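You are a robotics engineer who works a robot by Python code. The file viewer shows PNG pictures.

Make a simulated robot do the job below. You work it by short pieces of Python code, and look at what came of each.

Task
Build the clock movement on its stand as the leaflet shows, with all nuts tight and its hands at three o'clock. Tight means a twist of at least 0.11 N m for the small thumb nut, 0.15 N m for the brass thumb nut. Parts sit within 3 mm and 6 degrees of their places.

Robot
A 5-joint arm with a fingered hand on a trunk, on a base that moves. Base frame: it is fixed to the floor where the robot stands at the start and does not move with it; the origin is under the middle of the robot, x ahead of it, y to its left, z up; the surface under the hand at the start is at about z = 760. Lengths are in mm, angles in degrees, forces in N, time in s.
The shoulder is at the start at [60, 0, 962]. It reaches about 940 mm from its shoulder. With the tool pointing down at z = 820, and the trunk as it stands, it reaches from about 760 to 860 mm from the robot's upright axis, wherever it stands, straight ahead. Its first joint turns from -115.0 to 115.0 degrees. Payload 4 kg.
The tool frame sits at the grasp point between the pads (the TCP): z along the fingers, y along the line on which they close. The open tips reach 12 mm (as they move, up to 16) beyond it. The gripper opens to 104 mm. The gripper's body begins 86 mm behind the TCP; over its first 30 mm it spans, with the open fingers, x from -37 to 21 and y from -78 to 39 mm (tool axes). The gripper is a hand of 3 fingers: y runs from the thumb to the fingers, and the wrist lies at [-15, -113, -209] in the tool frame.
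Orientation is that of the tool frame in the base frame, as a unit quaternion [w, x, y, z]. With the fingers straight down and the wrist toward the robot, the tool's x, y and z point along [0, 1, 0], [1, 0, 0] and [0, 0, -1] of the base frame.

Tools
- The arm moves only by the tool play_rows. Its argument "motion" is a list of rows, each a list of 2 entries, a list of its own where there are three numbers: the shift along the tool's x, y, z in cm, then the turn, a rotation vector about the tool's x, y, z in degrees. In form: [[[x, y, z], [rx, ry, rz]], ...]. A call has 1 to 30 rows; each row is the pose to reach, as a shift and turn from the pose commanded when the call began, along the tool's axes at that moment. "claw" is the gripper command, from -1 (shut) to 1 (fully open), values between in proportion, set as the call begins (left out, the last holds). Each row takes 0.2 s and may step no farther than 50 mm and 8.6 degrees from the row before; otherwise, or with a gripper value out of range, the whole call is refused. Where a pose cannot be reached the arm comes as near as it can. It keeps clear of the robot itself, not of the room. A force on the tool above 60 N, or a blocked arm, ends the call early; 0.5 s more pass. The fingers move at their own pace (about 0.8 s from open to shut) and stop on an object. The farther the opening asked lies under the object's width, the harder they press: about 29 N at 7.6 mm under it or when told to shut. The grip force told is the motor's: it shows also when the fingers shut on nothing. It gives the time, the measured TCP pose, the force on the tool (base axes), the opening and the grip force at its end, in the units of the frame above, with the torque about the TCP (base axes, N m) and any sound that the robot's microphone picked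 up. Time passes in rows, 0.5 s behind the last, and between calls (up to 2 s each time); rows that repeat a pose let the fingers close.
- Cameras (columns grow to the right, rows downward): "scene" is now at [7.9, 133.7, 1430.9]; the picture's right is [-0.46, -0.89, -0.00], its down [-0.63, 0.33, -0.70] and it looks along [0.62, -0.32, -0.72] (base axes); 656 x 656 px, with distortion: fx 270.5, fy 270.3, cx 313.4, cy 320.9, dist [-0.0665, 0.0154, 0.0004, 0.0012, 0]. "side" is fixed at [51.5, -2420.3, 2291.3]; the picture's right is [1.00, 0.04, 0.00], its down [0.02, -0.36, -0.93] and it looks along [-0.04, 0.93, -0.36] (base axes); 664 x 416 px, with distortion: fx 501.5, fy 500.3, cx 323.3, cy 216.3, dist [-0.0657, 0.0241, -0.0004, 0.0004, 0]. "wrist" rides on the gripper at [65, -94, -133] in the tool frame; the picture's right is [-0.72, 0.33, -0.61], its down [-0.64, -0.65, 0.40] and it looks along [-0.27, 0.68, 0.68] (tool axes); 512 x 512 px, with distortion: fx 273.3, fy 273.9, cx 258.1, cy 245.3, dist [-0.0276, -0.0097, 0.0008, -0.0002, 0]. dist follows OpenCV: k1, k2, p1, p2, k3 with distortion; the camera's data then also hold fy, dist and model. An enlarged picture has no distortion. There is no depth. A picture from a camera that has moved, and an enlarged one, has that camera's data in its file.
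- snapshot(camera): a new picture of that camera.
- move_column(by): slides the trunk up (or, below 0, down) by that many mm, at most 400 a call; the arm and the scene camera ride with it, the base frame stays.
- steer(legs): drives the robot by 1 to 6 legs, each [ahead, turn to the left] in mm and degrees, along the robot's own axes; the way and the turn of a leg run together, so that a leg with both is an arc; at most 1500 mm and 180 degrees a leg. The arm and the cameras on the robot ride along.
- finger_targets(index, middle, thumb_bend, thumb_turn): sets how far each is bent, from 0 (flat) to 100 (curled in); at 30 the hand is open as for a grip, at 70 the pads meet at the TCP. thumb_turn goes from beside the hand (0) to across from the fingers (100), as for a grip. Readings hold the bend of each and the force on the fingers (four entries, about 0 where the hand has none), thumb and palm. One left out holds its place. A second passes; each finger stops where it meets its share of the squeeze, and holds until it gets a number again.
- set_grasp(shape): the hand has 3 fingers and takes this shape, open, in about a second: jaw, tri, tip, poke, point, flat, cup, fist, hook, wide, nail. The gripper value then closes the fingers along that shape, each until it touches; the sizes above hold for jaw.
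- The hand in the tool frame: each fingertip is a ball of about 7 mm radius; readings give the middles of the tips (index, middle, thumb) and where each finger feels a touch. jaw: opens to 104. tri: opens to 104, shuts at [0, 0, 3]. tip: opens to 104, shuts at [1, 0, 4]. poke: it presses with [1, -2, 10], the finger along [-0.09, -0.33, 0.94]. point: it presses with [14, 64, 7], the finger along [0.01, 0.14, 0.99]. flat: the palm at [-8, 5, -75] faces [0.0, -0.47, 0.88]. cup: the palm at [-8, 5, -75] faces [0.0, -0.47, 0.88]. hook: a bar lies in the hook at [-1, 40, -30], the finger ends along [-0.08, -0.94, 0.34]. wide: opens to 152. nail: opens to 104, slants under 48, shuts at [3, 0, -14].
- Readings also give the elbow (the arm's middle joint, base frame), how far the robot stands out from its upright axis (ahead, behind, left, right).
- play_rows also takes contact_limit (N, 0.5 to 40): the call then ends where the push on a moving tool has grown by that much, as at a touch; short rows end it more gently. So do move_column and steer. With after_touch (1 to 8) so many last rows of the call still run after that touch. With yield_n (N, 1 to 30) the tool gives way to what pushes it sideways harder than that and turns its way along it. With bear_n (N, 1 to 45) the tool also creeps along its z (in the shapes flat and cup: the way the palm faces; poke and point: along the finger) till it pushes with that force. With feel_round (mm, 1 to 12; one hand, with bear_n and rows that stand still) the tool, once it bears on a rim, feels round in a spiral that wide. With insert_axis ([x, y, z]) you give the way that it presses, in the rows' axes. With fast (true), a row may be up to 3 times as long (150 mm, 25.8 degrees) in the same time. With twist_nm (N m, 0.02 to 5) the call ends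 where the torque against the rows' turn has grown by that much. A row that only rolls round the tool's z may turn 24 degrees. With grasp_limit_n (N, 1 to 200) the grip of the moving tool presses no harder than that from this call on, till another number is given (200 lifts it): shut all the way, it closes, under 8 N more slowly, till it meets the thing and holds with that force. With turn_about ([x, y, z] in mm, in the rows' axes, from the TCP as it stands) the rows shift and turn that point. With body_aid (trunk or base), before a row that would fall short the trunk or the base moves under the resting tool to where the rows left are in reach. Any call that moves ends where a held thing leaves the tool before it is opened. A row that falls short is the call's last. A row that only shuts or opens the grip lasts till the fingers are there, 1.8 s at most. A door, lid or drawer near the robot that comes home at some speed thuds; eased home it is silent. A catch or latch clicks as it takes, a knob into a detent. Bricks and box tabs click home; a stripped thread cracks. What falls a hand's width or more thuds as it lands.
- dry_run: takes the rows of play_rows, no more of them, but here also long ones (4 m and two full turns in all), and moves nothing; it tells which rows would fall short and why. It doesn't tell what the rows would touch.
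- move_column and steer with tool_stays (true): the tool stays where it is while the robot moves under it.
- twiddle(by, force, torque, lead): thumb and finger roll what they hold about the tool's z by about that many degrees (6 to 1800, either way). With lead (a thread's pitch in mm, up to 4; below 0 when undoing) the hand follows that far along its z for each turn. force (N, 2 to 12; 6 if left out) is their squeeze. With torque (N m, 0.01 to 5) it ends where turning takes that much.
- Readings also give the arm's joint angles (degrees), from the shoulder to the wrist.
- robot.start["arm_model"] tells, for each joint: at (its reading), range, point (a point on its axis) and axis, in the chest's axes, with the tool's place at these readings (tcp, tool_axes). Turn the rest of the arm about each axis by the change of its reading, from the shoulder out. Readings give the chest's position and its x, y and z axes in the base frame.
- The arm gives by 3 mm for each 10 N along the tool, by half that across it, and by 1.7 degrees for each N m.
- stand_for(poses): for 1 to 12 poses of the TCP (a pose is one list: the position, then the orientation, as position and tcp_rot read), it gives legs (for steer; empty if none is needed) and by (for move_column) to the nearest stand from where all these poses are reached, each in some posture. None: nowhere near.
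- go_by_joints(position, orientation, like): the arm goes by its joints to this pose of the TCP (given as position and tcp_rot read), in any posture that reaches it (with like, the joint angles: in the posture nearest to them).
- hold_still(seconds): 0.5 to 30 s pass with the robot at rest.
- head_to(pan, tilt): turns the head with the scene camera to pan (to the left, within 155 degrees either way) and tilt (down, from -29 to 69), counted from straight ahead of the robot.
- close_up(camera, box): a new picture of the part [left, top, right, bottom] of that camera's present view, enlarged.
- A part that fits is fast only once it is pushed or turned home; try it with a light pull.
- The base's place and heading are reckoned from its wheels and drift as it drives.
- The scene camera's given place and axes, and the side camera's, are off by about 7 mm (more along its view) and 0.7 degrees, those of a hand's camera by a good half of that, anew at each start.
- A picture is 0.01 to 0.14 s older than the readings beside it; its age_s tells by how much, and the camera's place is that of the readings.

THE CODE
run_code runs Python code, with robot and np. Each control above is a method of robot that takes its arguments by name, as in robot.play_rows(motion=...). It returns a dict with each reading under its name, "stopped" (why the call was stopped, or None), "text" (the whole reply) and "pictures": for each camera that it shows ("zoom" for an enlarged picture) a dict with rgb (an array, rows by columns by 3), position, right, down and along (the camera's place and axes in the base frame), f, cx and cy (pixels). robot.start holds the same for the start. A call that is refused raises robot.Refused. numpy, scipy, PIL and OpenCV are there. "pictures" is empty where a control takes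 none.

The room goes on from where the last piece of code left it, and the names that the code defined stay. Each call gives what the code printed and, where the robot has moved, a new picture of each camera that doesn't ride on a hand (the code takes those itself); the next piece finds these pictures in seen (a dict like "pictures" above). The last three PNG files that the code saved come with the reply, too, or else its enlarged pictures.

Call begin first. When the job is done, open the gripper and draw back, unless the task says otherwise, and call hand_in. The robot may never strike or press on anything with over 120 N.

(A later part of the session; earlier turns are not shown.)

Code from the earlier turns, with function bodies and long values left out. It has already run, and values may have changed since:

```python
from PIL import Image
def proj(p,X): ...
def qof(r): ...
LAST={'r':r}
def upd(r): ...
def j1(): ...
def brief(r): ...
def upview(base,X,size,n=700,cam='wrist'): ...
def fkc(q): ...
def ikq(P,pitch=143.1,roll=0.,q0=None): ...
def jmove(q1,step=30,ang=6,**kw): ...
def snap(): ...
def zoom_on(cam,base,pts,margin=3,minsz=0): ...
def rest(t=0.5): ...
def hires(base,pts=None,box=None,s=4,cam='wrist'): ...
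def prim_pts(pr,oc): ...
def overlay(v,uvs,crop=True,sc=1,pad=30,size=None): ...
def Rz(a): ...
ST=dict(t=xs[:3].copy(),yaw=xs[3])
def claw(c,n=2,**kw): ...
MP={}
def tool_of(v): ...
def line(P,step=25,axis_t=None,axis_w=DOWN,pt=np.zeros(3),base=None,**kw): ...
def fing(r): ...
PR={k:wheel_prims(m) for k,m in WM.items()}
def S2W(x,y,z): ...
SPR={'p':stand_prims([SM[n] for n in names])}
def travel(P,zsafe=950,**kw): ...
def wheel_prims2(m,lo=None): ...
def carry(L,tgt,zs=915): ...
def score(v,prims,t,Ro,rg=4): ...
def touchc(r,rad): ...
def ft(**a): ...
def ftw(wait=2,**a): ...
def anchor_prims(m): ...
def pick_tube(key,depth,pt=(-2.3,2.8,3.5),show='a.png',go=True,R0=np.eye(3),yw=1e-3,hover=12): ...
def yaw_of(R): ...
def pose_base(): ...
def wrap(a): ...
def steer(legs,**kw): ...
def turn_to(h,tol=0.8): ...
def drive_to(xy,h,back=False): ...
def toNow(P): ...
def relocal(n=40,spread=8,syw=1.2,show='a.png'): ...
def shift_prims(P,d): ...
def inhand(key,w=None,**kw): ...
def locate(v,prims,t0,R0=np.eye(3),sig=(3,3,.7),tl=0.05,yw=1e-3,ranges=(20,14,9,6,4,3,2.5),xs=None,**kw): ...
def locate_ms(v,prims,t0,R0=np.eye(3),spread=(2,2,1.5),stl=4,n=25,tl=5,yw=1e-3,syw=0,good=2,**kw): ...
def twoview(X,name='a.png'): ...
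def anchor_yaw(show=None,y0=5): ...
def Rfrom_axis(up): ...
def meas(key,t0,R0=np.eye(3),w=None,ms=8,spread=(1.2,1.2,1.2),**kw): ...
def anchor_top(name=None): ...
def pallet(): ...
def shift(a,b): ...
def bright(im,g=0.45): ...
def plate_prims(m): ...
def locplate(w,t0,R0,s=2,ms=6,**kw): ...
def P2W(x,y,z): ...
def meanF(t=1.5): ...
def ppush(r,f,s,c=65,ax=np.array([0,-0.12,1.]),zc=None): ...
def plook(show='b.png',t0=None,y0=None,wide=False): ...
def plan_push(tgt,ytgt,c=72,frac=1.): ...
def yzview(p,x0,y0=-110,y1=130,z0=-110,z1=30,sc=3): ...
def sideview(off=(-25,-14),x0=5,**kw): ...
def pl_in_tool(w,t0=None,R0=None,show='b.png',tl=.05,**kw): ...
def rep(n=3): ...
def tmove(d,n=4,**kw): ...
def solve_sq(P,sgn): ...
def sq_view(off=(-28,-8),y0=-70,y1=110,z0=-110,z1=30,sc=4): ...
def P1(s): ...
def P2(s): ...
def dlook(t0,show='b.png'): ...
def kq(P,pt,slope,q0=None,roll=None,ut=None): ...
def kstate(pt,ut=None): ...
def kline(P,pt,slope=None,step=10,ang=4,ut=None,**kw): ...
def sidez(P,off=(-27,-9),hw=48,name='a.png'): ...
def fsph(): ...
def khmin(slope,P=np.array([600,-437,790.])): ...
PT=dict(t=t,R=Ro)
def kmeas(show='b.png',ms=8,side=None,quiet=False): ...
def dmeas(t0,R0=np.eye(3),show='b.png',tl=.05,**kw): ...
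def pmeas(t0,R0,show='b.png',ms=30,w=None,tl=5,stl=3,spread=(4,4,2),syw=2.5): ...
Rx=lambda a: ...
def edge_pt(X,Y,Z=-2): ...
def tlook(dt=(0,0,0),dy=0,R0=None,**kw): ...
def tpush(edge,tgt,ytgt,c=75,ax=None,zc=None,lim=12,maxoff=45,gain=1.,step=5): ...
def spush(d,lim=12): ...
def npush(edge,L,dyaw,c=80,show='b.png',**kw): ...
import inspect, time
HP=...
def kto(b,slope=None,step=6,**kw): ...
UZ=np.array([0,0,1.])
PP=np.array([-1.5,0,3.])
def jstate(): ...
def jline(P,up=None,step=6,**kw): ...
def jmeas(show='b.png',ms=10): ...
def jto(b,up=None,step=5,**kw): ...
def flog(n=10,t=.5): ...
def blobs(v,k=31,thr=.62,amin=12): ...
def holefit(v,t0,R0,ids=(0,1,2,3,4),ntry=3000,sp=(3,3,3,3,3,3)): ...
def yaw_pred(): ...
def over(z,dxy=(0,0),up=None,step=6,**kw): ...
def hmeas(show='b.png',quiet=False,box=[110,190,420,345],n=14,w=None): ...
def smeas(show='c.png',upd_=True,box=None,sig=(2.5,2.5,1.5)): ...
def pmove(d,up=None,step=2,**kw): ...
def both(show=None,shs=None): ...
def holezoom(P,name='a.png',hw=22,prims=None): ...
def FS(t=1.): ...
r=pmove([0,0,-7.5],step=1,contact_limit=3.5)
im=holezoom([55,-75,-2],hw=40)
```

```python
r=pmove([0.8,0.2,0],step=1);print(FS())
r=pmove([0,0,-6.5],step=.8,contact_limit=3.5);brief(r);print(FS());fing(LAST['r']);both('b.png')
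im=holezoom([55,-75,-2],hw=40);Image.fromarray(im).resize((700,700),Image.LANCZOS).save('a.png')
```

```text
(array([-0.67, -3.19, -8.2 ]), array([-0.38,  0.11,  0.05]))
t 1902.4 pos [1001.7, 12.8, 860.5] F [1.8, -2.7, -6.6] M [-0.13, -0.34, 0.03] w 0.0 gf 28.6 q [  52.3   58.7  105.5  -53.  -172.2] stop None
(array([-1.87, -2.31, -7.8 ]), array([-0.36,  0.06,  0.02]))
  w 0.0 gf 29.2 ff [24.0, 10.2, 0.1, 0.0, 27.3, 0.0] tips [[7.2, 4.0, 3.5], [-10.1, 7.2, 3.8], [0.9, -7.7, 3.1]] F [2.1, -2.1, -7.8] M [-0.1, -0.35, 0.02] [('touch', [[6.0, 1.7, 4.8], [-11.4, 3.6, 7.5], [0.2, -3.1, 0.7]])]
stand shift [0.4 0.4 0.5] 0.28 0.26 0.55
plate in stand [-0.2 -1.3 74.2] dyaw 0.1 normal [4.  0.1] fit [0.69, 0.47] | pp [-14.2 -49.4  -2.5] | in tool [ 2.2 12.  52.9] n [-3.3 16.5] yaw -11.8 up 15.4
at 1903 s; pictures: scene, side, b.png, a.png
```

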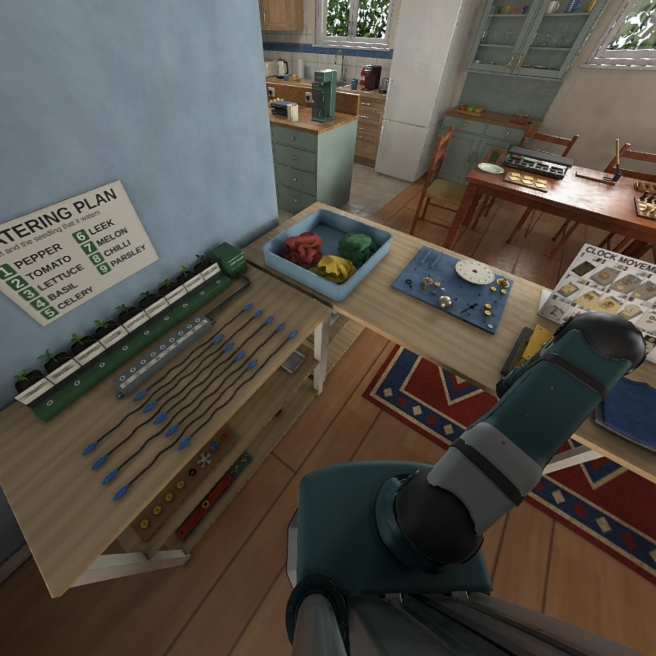

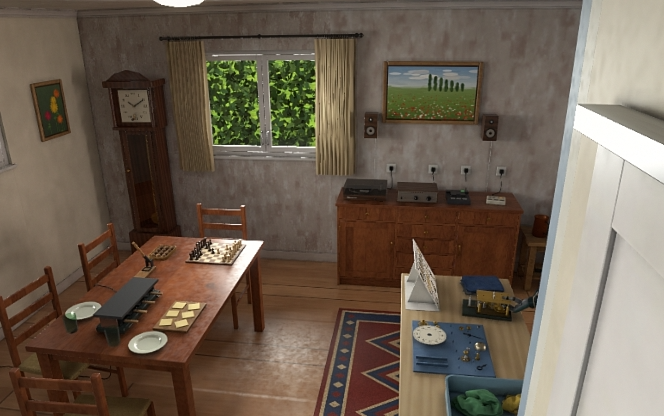

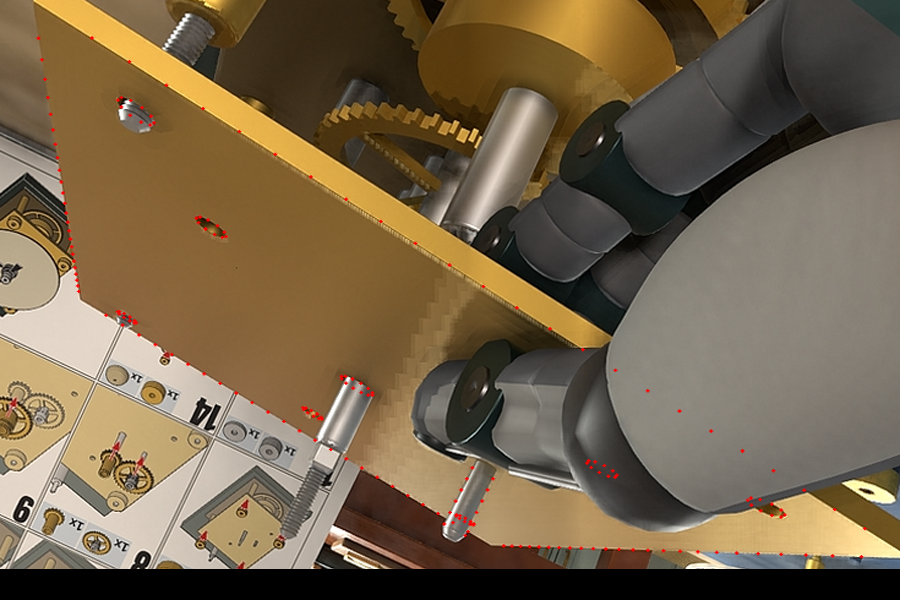

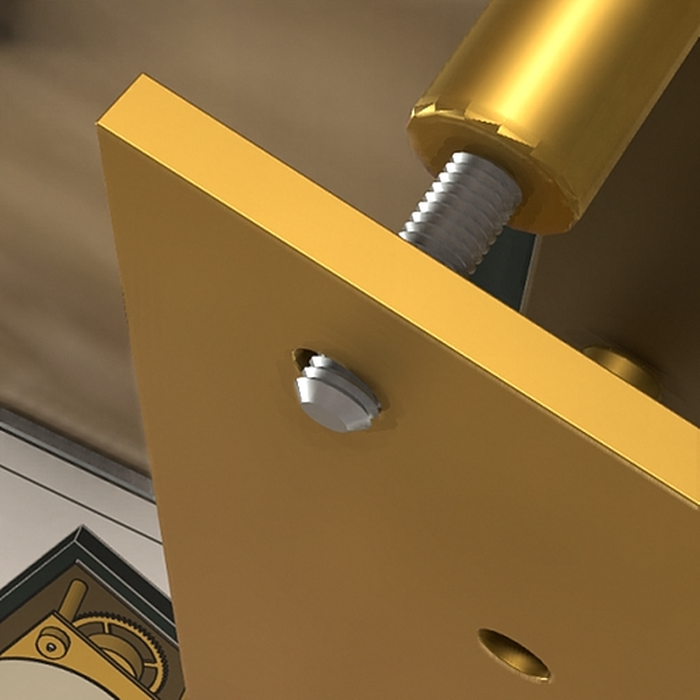

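```python
r=pmove([-0.4,-0.5,0],step=1);print(FS())
r=pmove([0,0,-5.5],step=.7,contact_limit=3.5);brief(r);print(FS());fing(LAST['r']);both('b.png')
im=holezoom([-55,-75,-2],hw=30);Image.fromarray(im).resize((700,700),Image.LANCZOS).save('a.png')
```

```text
(array([ 0.38,  0.24, -8.2 ]), array([-0.38,  0.1 ,  0.03]))
STOP: stopped in row 8: the force on the tool changed by as much as was asked; the commanded pose now lies on the row's line, as far along as the tool got
t 1907.0 pos [1003.3, 12.4, 853.8] F [0.5, -1.7, -7.6] M [-0.17, -0.43, -0.01] w 0.0 gf 29.5 q [  52.3   59.3  105.3  -53.3 -172.2] stop stopped in row 8: the force on the tool changed by as much as was asked; the commanded pose now lies on the row's line, as far along as the tool got
(array([-0.56, -1.46, -6.9 ]), array([-0.42,  0.1 , -0.01]))
  w 0.0 gf 29.2 ff [27.3, 9.9, 0.0, 0.0, 27.5, 0.0] tips [[5.5, 5.7, 2.9], [-10.1, 8.9, 4.2], [-0.2, -7.2, 2.8]] F [1.4, -0.7, -6.9] M [-0.14, -0.41, -0.01] [('touch', [[5.5, 3.3, 4.2], [-12.2, 3.9, 7.2], [1.7, -2.7, 0.2]])]
stand shift [ 0.2  0.2 -1.2] -0.18 0.27 0.46
plate in stand [-0.8 -2.  67.9] dyaw -0.1 normal [4.9 0.6] fit [0.67, 0.18] | pp [-14.  -49.6  -2.3] | in tool [ 2.2 12.7 52.9] n [-2.6 17.1] yaw -11.5 up 15.4
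at 1908 s; pictures: scene, side, b.png, a.png
```

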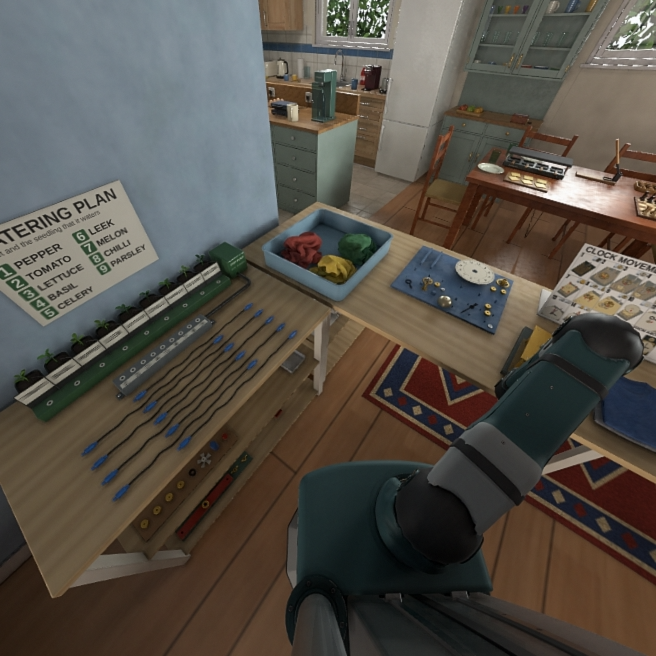

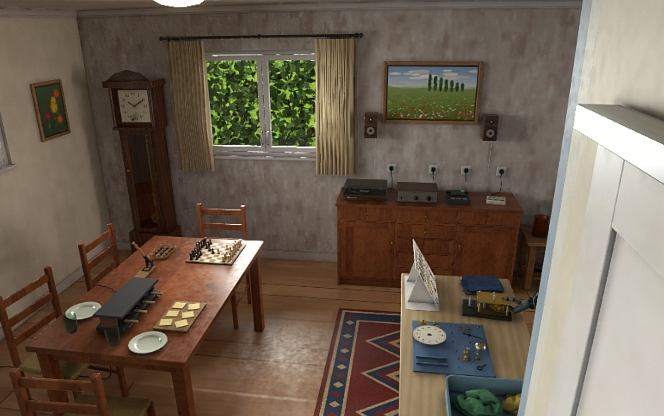

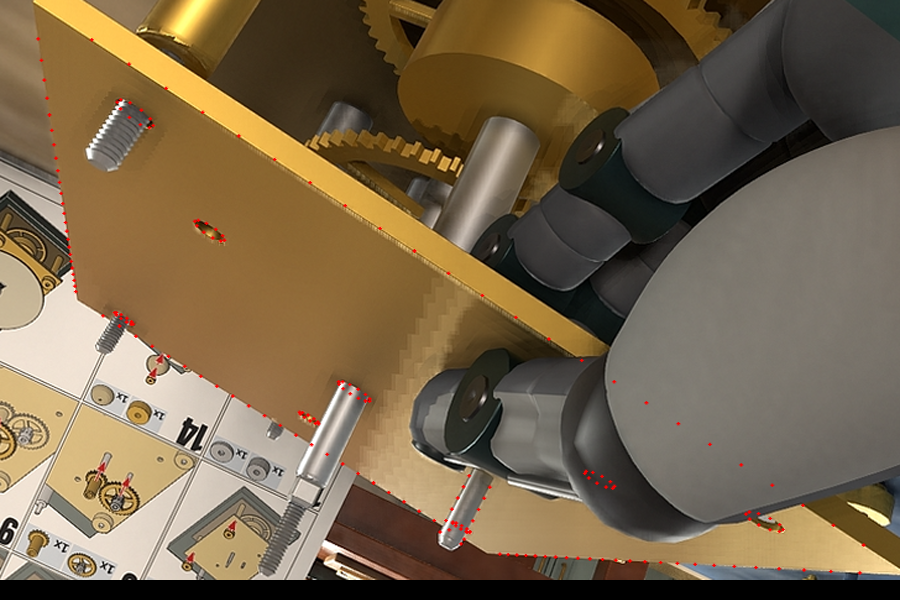

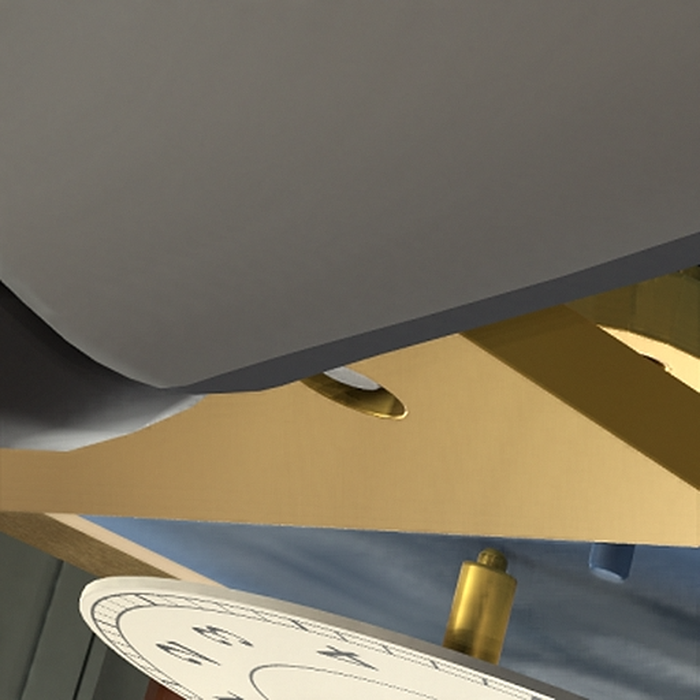

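```python
P=jstate()[0];az=np.radians(jstate()[2]);BK=-np.array([np.cos(az),np.sin(az),0])
r=kline(P+[0,0,3.5],PP,-14,step=.9,ut=UZ,claw=-0.84);brief(r);fing(r)
flog(1,.5)
r=jline(jstate()[0]+BK*8+[0,0,.5],6,step=1.5,contact_limit=12);brief(r);fing(r)
w=snap();v=hires(w,box=[110,150,420,345],s=3);Image.fromarray(v['rgb']).save('b.png')
```

```text
t 1909.2 pos [1004.1, 11.9, 859.3] F [5.5, -3.9, -1.6] M [-0.04, -0.12, -0.02] w 7.5 gf 0.1 q [  52.3   58.1  105.7  -51.5 -172.2] stop None
  w 7.5 gf 0.1 ff [10.1, 1.6, 0.0, 0.1, 0.0, 0.0] tips [[5.4, 10.1, 4.0], [-10.1, 12.7, 4.9], [0.1, -12.8, 3.3]] F [5.5, -3.9, -1.6] M [-0.04, -0.12, -0.02] [('touch', [[9.6, 13.6, 2.4], [-11.0, 7.7, 7.2], None])]
1909.7 [5.4, 10.1, 4.0] [-9.9, 14.3, 3.9] [0.1, -12.8, 3.3] ff [10.3, 1.5, 0.0, 0.1] gf 0.0 F [5.7, -3.3, -2.0] touch [[8.3, 13.4, 2.7], [-9.4, 8.6, 6.4], None]
t 1911.4 pos [1010.1, 9.4, 856.8] F [-0.6, 0.2, -5.5] M [0.06, 0.0, -0.01] w 6.9 gf 0.2 q [  52.2   53.5  107.6  -40.3 -172.5] stop None
  w 6.9 gf 0.2 ff [1.2, 4.2, 0.0, 0.0, 0.0, 0.1] tips [[6.8, 11.3, 4.9], [-10.2, 12.9, 3.9], [0.1, -12.8, 3.3]] F [-0.6, 0.2, -5.5] M [0.06, 0.0, -0.01] [('touch', [[5.8, 5.7, 7.0], [-10.8, 7.8, 4.6], None])]
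at 1911 s; pictures: scene, side, b.png
```

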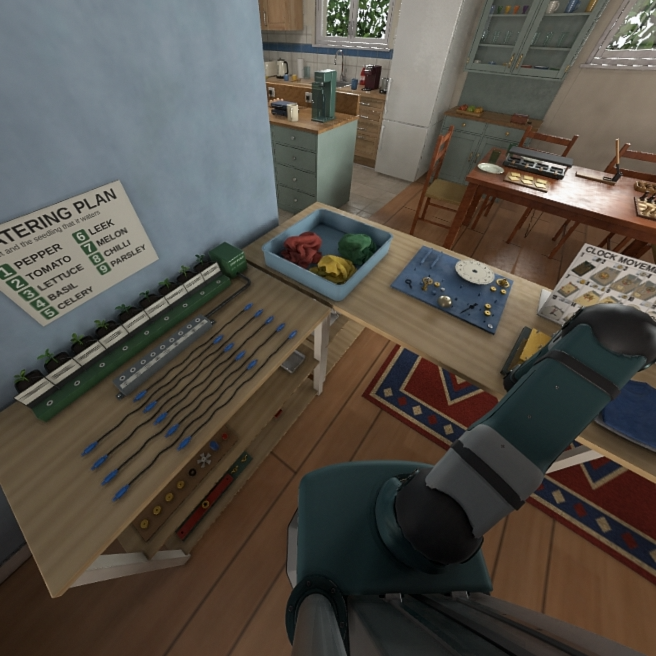

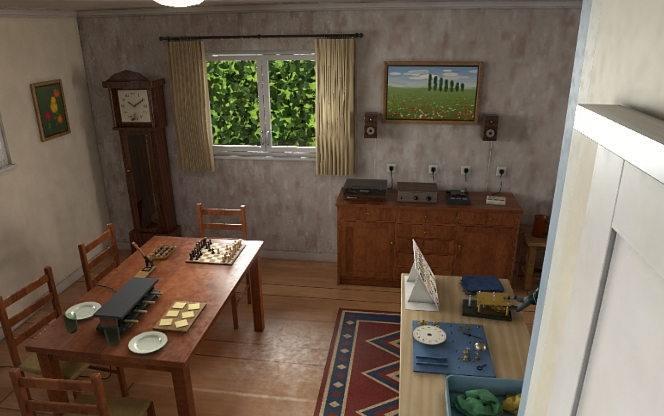

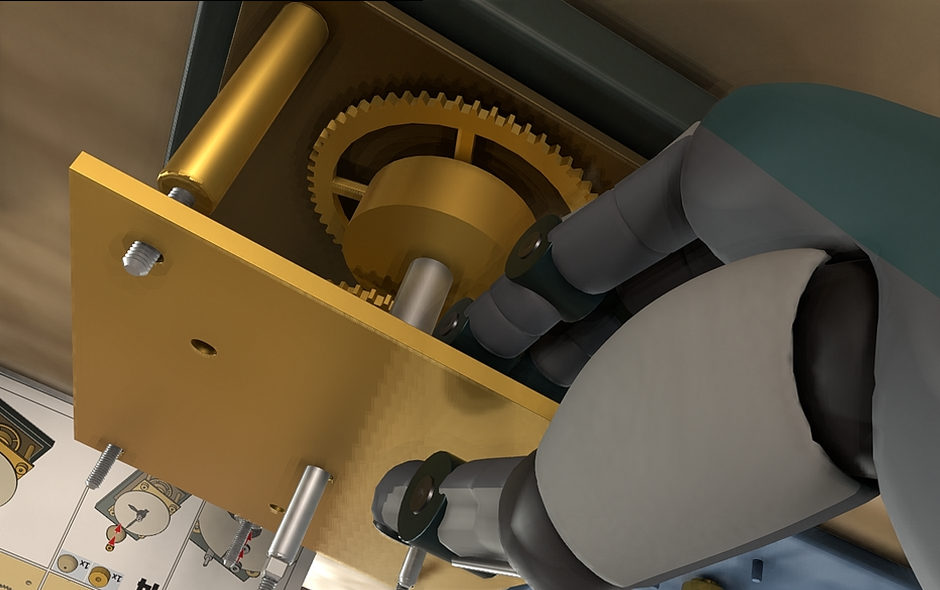

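```python
LF=np.array([BK[1],-BK[0],0]);print(BK,LF)
r=jline(jstate()[0]+BK*8+LF*1.5+[0,0,-1],0,step=1.5,contact_limit=10);brief(r);fing(r)
for i in range(5):
    r=jline(jstate()[0]+BK*.5+[0,0,-3],0,step=1,contact_limit=9);r=rest(.5);print(jstate()[0].round(1),end='');fing(r)
    if max(r['finger forces'])<.5 or r['ft_force'][2]>1.5: break
w=snap();v=hires(w,box=[110,150,420,385],s=3);Image.fromarray(v['rgb']).save('b.png')
```

```text
[ 0.94 -0.34 -0.  ] [-0.34 -0.94  0.  ]
t 1913.0 pos [1015.9, 4.8, 856.3] F [-0.1, 0.5, -4.0] M [0.03, 0.0, 0.0] w 7.3 gf 0.0 q [  52.    50.3  108.2  -31.6 -172.1] stop None
  w 7.3 gf 0.0 ff [1.1, 3.6, 0.0, 0.1, 0.0, 0.0] tips [[6.6, 10.3, 3.5], [-10.0, 12.1, 4.1], [0.1, -12.8, 3.3]] F [-0.1, 0.5, -4.0] M [0.03, 0.0, 0.0] [('touch', [[6.5, 5.2, 4.3], [-11.1, 6.7, 5.3], None])]
[1015.     4.7  856.1]  w 8.1 gf 0.0 ff [1.5, 3.3, 0.1, 0.0, 0.0, 0.1] tips [[6.0, 11.1, 3.8], [-11.9, 12.8, 4.3], [0.1, -12.8, 3.3]] F [0.4, 0.9, -4.4] M [0.02, -0.05, 0.0] [('touch', [[4.6, 4.8, 3.6], [-12.3, 6.9, 4.2], None])]
[1014.8    6.4  851.9]  w 8.2 gf 0.0 ff [1.2, 3.1, 0.0, 0.1, 0.0, 0.0] tips [[6.0, 11.1, 3.8], [-9.5, 12.5, 3.6], [0.1, -12.8, 3.3]] F [-0.8, -0.4, -4.9] M [-0.02, -0.04, -0.01] [('touch', [[6.5, 4.9, 4.4], [-12.1, 6.5, 3.8], None])]
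[1015.2    5.5  849.7]  w 6.1 gf 0.0 ff [2.1, 2.5, 0.1, 0.0, 0.0, 0.1] tips [[7.1, 11.3, 5.2], [-9.7, 13.3, 3.8], [0.1, -12.8, 3.3]] F [0.7, -0.8, -5.4] M [0.01, 0.0, -0.02] [('touch', [[6.5, 5.9, 4.7], [-11.3, 6.7, 3.5], None])]
[1016.     3.7  847.8]  w 7.0 gf 0.0 ff [1.3, 1.7, 0.0, 0.0, 0.0, 0.1] tips [[6.0, 9.3, 3.8], [-10.6, 12.2, 4.8], [0.1, -12.8, 3.3]] F [0.1, 0.0, -2.7] M [0.0, 0.02, -0.02] [('touch', [[4.9, 3.6, 4.0], [-11.1, 6.3, 3.4], None])]
[1016.1    3.8  843.7]  w 6.8 gf 0.2 ff [0.0, 0.1, 0.0, 0.0, 0.0, 0.0] tips [[5.2, 10.8, 4.7], [-11.1, 11.1, 4.7], [0.1, -12.8, 3.3]] F [-0.1, 0.6, -0.5] M [0.01, 0.02, 0.0] []
at 1923 s; pictures: scene, side, b.png
```

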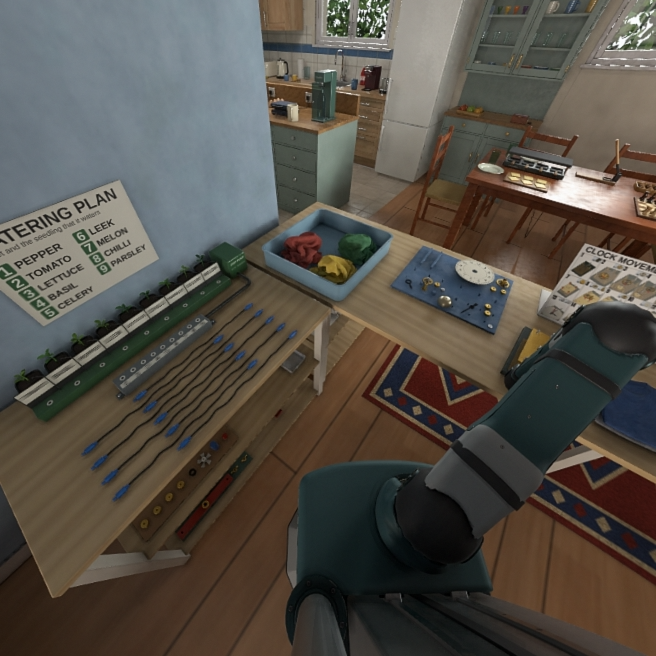

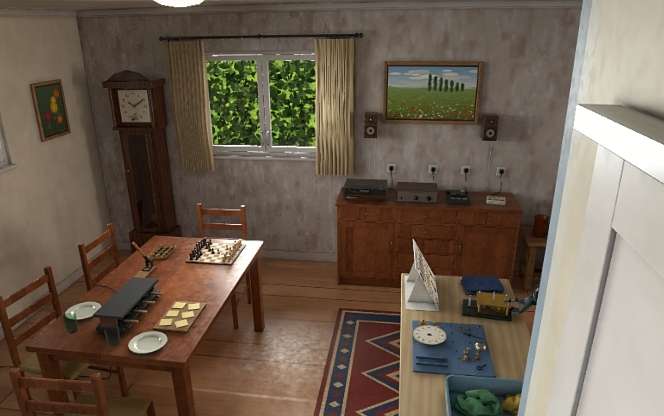

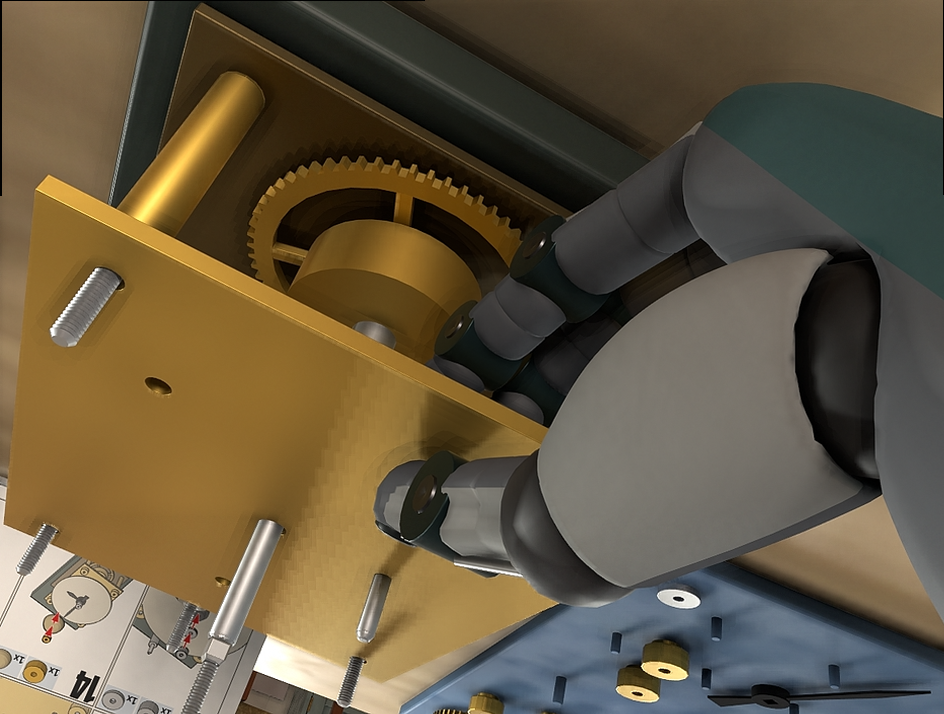

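```python
r=jline(jstate()[0]+BK*45+[0,0,-1],0,step=3,contact_limit=5);brief(r);fing(r)
r=jline(jstate()[0]+BK*30,0,step=6,contact_limit=5)
r=jline(jstate()[0]+[0,0,90]-BK*10,0,step=12);brief(r)
w=snap()
t,Ro,info,v=locplate(w,S2W(0,0,60),Rz(ST['yaw']),ms=10,tl=3,stl=.5,sig=(3,3,3),spread=(1,1,1));Image.fromarray(overlay(v,info['uv'],size=900)).save('b.png')
print(Rz(ST['yaw']).T@(t-ST['t']),yaw_of(Ro)-ST['yaw'],np.degrees(Ro[:2,2]),info['score'])
print(len(SPR['p']),[ (i,str(x)[:110]) for i,x in enumerate(SPR['p'])][:80])
print(PR['plate'])
```

```text
t 1926.3 pos [1062.9, -11.1, 842.1] F [0.0, -0.2, 0.0] M [0.02, 0.01, 0.01] w 6.8 gf 0.0 q [  51.6   49.6  117.   -39.9 -172.2] stop None
  w 6.8 gf 0.0 ff [0.0, 0.0, 0.0, 0.0, 0.0, 0.1] tips [[5.2, 10.8, 4.7], [-11.1, 11.1, 4.7], [0.1, -12.8, 3.3]] F [0.0, -0.2, 0.0] M [0.02, 0.01, 0.01] []
t 1930.1 pos [1077.4, -20.2, 931.7] F [0.1, -0.3, 1.0] M [0.0, 0.0, 0.02] w 6.8 gf 0.0 q [  51.2   33.6  124.9  -31.5 -172.3] stop None
[-1.69 -1.19 61.83] -0.12062833676228024 [-0.07 -0.09] 0.73
27 [(0, "('cyl', -55, -75, 5.95, 4, 50, 10)"), (1, "('cyl', -55, -75, 2.47, 63, 71, 3)"), (2, "('circ', -55, -75, 55.8, 5.95, 12)"), (3, "('near', -55, -75, 0, 5.95, 5, 60)"), (4, "('cyl', -55, 75, 5.95, 4, 50, 10)"), (5, "('cyl', -55, 75, 2.47, 63, 71, 3)"), (6, "('circ', -55, 75, 55.8, 5.95, 12)"), (7, "('near', -55, 75, 0, 5.95, 5, 60)"), (8, "('cyl', 55, -75, 5.95, 4, 50, 10)"), (9, "('cyl', 55, -75, 2.47, 63, 71, 3)"), (10, "('circ', 55, -75, 55.8, 5.95, 12)"), (11, "('near', 55, -75, 0, 5.95, 5, 60)"), (12, "('cyl', 55, 75, 5.95, 4, 50, 10)"), (13, "('cyl', 55, 75, 2.47, 63, 71, 3)"), (14, "('circ', 55, 75, 55.8, 5.95, 12)"), (15, "('near', 55, 75, 0, 5.95, 5, 60)"), (16, "('line', (-69.95, -89.95, 0), (69.95, -89.95, 0), 20)"), (17, "('line',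 (69.95, -89.95, 0), (69.95, 89.95, 0), 20)"), (18, "('line', (69.95, 89.95, 0), (-69.95, 89.95, 0), 20)"), (19, "('line', (-69.95, 89.95, 0), (-69.95, -89.95, 0), 20)"), (20, "('cyl', 0.1, 126.4, 6, 4, 45, 8)"), (21, "('cyl', 0, 0, 3.47, 57, 86, 10)"), (22, "('circ', 0, -46, 23.700000000000003, 23.9, 24)"), (23, "('near', 0, -46, 6.800000000000004, 33.7, 20, 90)"), (24, "('circ', 0, 0, 31.3, 27.7, 30)"), (25, "('circ', 28.5, 28.6, 37.8, 21.84, 24)"), (26, "('circ', -0.85, 46.0, 44.8, 14.9, 24)")]
[('circ', 0, 0, 0, 3.87, 12), ('circ', -40, -45, 0, 2.88, 10), ('circ', -55, -75, 0, 2.88, 10), ('circ', -55, 75, 0, 2.88, 10), ('circ', 40, -45, 0, 2.88, 10), ('circ', 55, -75, 0, 2.88, 10), ('circ', 55, 75, 0, 2.88, 10), ('circ', 0, 55, 0, 2.88, 10), ('cyl', -33.1, 0, 2.5, 2, 15, 6), ('line', (-70, -90, 0), (70, -90, 0), 24), ('line', (70, -90, 0), (70, 90, 0), 24), ('line', (70, 90, 0), (-70, 90, 0), 24), ('line', (-70, 90, 0), (-70, -90, 0), 24)]
at 1930 s; pictures: scene, side, b.png
```

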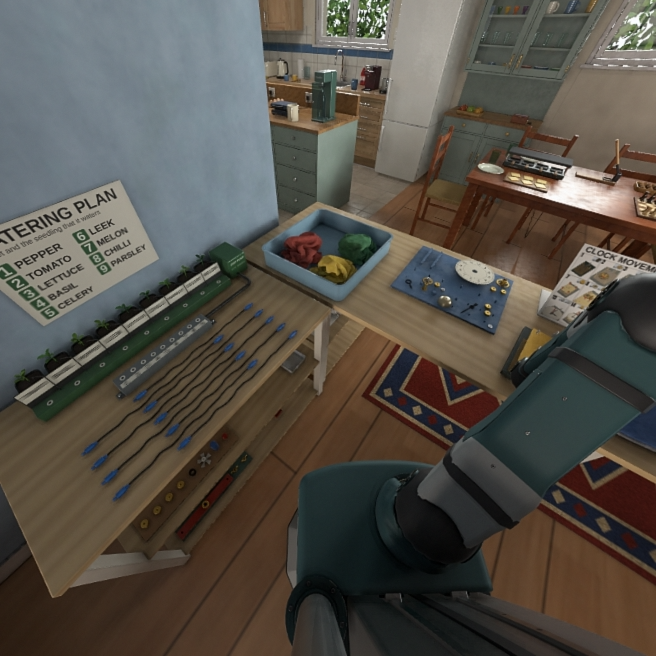

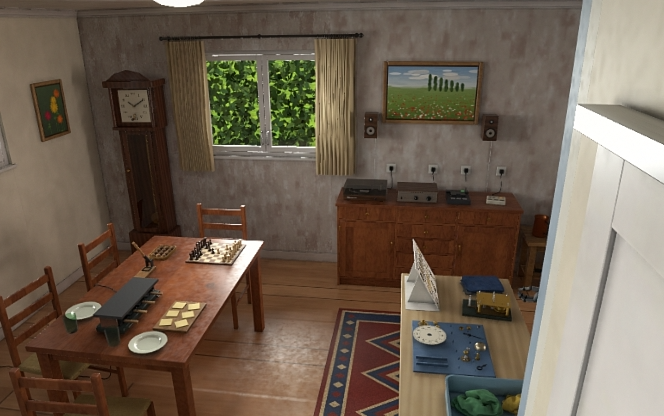

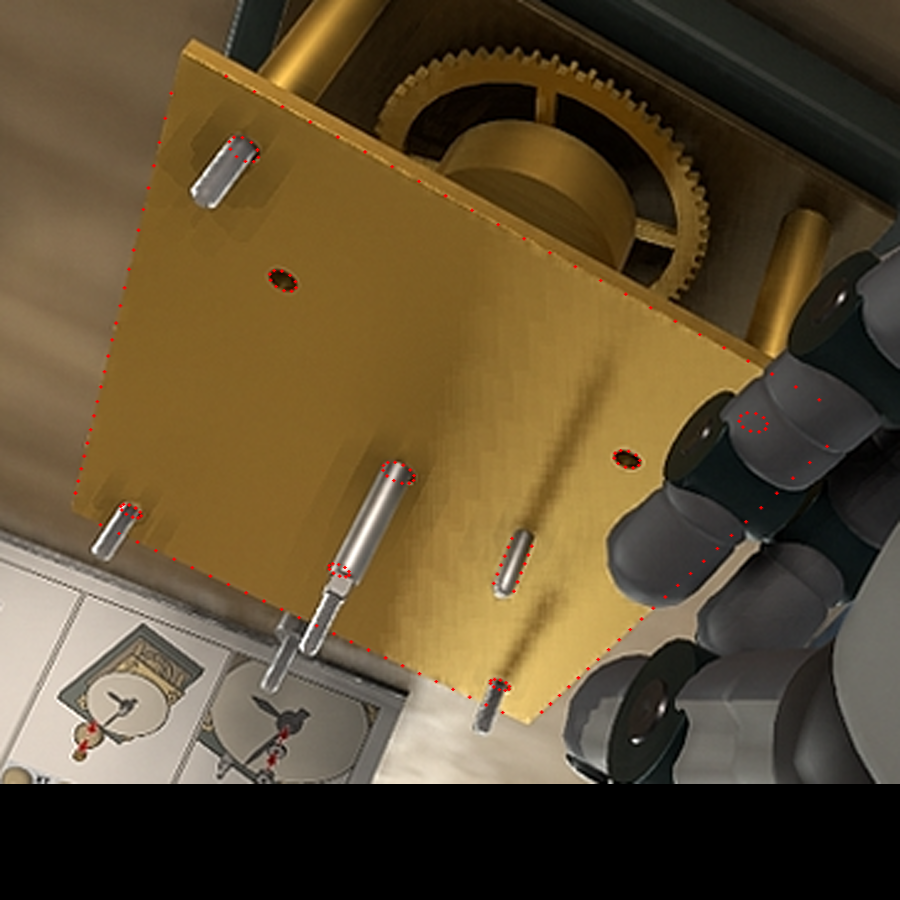

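```python
r=jline([1110,-60,1000],0,step=15);brief(r)
q0=qof(LAST['r']);q1=ikq(np.array([1090,-80,1010.]),q0=np.array([45,30,110,0,0]))
for s in np.linspace(0,1,5):
    p,R=fkc(q0+(q1-q0)*s);X=p+HP@R.T;print(round(s,2),X.min(0).round(0),X.max(0).round(0))
r=jmove(q1);brief(r)
print({k:np.round(v,1).tolist() for k,v in MP.items()})
```

```text
t 1931.7 pos [1118.5, -57.1, 1000.6] F [0.4, -0.2, 0.2] M [-0.02, -0.03, 0.01] w 6.8 gf 0.2 q [  48.3   17.7  134.8  -25.8 -172.2] stop None
0.0 [1104. -120.  934.] [1274.    5. 1100.]
0.25 [1081. -132.  934.] [1293.    9. 1093.]
0.5 [1059. -128.  947.] [1293.   16. 1091.]
0.75 [1040. -148.  971.] [1254.  -27. 1087.]
1.0 [1024. -190.  999.] [1178.  -36. 1144.]
t 1937.9 pos [1089.0, -79.5, 1009.7] F [-0.1, -1.3, -0.3] M [0.01, -0.03, -0.01] w 6.8 gf 0.0 q [ 49.   20.3 107.2  15.9   0. ] stop None
{'barrel': [709.9, -305.8, 822.6], 'anchor': [709.6, -227.9, 823.2], 'third': [708.1, -161.1, 822.2], 'escape': [720.4, -385.9, 822.1], 'hourw': [563.9, -162.6, 793.5], 'n1': [640.2, -188.7, 782.4], 'n2': [629.1, -148.2, 781.3], 'n3': [761.6, -181.0, 780.7], 'n4': [801.8, -171.9, 780.1], 'washer': [857.7, -144.8, 772.4], 'minhand': [798.1, -233.1, 773.8], 'pNR': [671.2, -431.0, 786.4], 'pFR': [521.2, -432.9, 785.7], 'pC': [596.8, -486.8, 785.7], 'aL': [721.0, -255.2, 813.1], 'aR': [721.1, -199.9, 813.5], 'matc': [880.8, -119.0, 764.4], 'mtip': [867.6, -262.1, 770.9], 'centre': [722.4, -515.2, 822.9], 'minw': [760.7, -439.8, 787.1], 'cannon': [817.9, -432.2, 799.8], 'n5': [765.8, -396.9, 781.1], 'snut': [781.0, -365.6, 781.7], 'bell': [842.1, -334.4, 792.9], 'escape2': [720.4, -385.8, 822.0], 'pcNR': [684.3, -417.1, 784.8], 'pcFR': [505.3, -418.5, 785.2], 'stud': [596.6, -520.2, 802.7], 'plate': [596.3, -487.2, 785.7]}
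at 1938 s; pictures: scene, side
```

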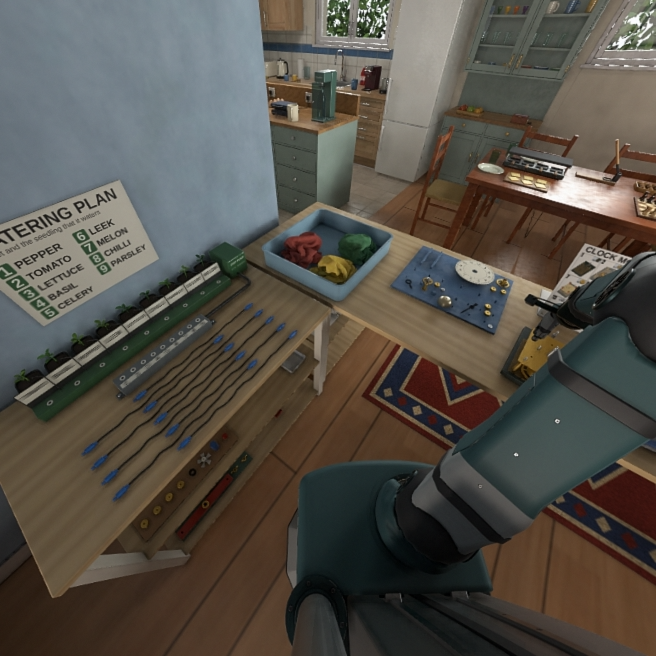

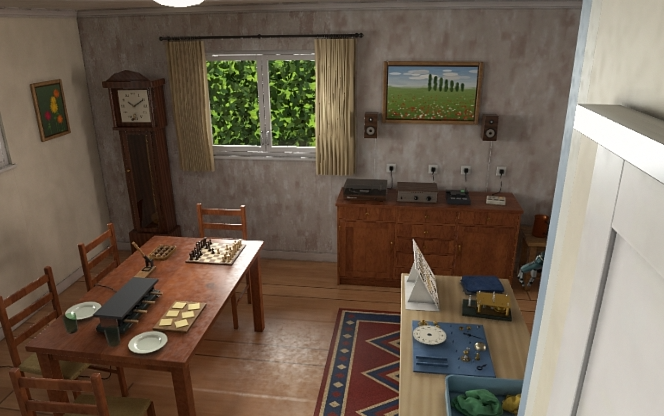

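```python
drive_to((1455,-245),180);brief(LAST['r'])
def shiftp(pr,dz):
    if pr[0] in('circ','near'): return (pr[0],pr[1],pr[2],pr[3]+dz,*pr[4:])
    if pr[0]=='cyl': return (pr[0],pr[1],pr[2],pr[3],pr[4]+dz,pr[5]+dz,*pr[6:])
    if pr[0]=='line': return ('line',(pr[1][0],pr[1][1],pr[1][2]+dz),(pr[2][0],pr[2][1],pr[2][2]+dz),pr[3])
ZP=59.8
SPR['old']=SPR['p']
PLP=[shiftp(p,ZP) for p in PR['plate'] if not(p[0]=='circ' and (abs(p[1])==55 or p[2]==0))]
STUD={'NL':(-55,-75),'NR':(55,-75),'FL':(-55,75),'FR':(55,75)}
SPR['p']=PLP+[('cyl',x,y,2.45,63,73,5) for x,y in STUD.values()]+[('cyl',0,0,3.47,63,87,10),('cyl',0,0,1.95,97,107,4)]
upd(robot.head_to(pan=-20,tilt=55))
d=ST['t'][:2]-j1()[:2];d/=np.linalg.norm(d)
r=line([*(ST['t'][:2]-25*d),1005]);r=line([*(ST['t'][:2]-25*d),985]);brief(r)
relocal(n=60,spread=10,syw=1.5)
```

```text
base [1450.3 -247.9 -179.2]
t 1942.9 pos [1004.3, 166.0, 1009.8] F [-0.6, 0.4, -0.8] M [0.0, 0.01, 0.0] w 6.8 gf 0.1 q [ 49.   20.4 107.1  15.8  -0.1] stop None
t 1946.7 pos [971.5, 15.4, 984.5] F [0.1, -1.1, 0.5] M [-0.01, 0.01, 0.02] w 6.8 gf 0.0 q [ 34.5  12.9 123.3   6.8   0.2] stop None
coarse [ -1.05 -10.28  -0.34] 1.106118301260537 0.86
stand [950.52  19.25 784.65] 84.96537898081773 0.87 0.19
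at 1947 s; pictures: scene, side, a.png
```

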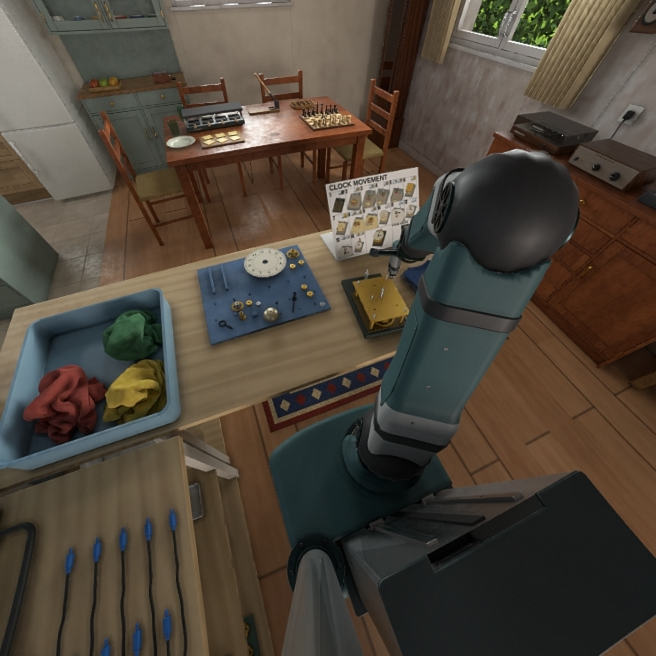

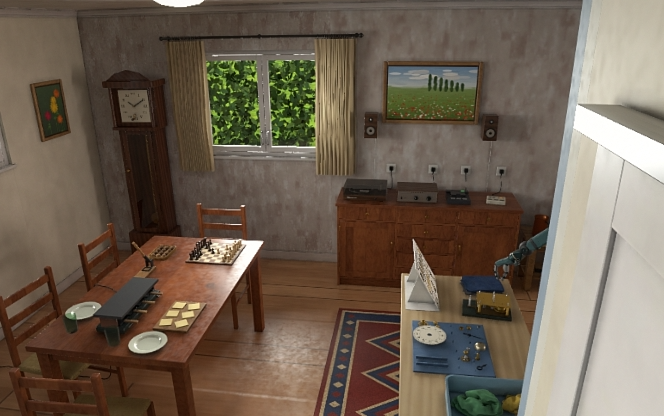

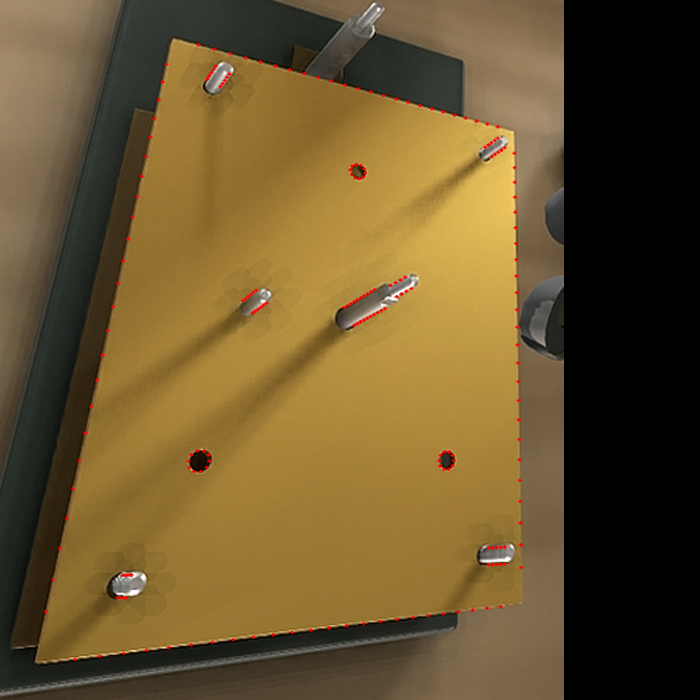

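```python
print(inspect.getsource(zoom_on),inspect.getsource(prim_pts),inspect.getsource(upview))
def lookat(P,dz=45,back=-10,side=25):
    P=np.array(P,float);d=P[:2]-j1()[:2];d/=np.linalg.norm(d);rt=np.array([d[1],-d[0]])
    return np.r_[P[:2]-back*d+side*rt,P[2]+dz]
r=upd(robot.set_grasp(shape='nail'));r=claw(-0.35,4);fing(r)
P=S2W(-55,75,70);travel(lookat(P,50,-30,10),zsafe=930)
w=snap();u=proj(w,P);z1=robot.close_up(camera='wrist',box=[int(u[0]-30),int(u[1]-30),int(u[0]+30),int(u[1]+30)])['pictures']['zoom'];W1=w
Image.fromarray(z1['rgb']).resize((900,900),Image.LANCZOS).save('a.png')
travel(lookat(MP['n4'],40,0,0),zsafe=900)
w=snap();v=hires(w,[MP[k]+[a,b,c] for k in('n3','n4') for a in(-22,22) for b in (-22,22) for c in(-14,3)],s=6)
Image.fromarray(v['rgb']).save('b.png');print(v['rgb'].shape);Image.fromarray(w['rgb']).resize((800,800)).save('c.png')
```

```text
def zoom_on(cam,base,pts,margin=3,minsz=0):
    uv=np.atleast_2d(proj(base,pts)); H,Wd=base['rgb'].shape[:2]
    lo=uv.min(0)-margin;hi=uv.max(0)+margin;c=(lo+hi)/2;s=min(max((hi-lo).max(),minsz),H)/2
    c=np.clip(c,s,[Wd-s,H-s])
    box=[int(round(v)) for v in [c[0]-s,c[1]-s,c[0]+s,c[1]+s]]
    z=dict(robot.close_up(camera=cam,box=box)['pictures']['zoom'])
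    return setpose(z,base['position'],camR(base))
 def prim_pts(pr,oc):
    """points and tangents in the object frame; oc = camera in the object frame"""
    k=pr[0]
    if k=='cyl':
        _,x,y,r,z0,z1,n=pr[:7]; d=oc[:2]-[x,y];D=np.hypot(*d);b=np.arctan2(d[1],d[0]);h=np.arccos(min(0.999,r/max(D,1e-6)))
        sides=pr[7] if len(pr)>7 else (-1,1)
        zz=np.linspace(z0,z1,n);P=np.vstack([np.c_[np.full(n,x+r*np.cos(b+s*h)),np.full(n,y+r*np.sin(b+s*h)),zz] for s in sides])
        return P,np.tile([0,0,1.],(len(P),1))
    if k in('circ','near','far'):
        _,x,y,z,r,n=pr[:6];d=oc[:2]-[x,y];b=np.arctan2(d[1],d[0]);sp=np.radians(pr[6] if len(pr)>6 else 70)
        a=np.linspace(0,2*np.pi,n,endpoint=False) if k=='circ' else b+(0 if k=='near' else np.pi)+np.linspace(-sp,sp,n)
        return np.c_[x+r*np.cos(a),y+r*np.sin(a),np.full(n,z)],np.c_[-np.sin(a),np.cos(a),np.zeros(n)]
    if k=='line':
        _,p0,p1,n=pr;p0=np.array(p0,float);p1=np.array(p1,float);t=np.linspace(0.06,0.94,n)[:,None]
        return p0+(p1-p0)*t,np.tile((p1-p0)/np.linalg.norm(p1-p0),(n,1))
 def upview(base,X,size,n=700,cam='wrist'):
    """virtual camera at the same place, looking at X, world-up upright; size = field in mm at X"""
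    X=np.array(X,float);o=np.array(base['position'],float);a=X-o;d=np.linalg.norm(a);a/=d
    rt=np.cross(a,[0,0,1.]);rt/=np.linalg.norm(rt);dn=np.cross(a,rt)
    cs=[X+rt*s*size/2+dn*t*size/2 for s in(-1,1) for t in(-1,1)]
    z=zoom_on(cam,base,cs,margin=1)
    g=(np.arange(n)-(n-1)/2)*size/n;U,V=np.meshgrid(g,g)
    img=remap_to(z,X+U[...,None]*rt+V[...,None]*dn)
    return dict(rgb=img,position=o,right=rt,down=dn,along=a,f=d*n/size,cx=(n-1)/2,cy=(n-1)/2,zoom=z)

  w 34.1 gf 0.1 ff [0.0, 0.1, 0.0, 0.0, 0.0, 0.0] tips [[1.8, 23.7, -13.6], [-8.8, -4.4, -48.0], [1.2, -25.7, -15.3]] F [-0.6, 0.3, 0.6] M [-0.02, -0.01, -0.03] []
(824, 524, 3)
at 1956 s; pictures: scene, side, a.png, b.png, c.png
```

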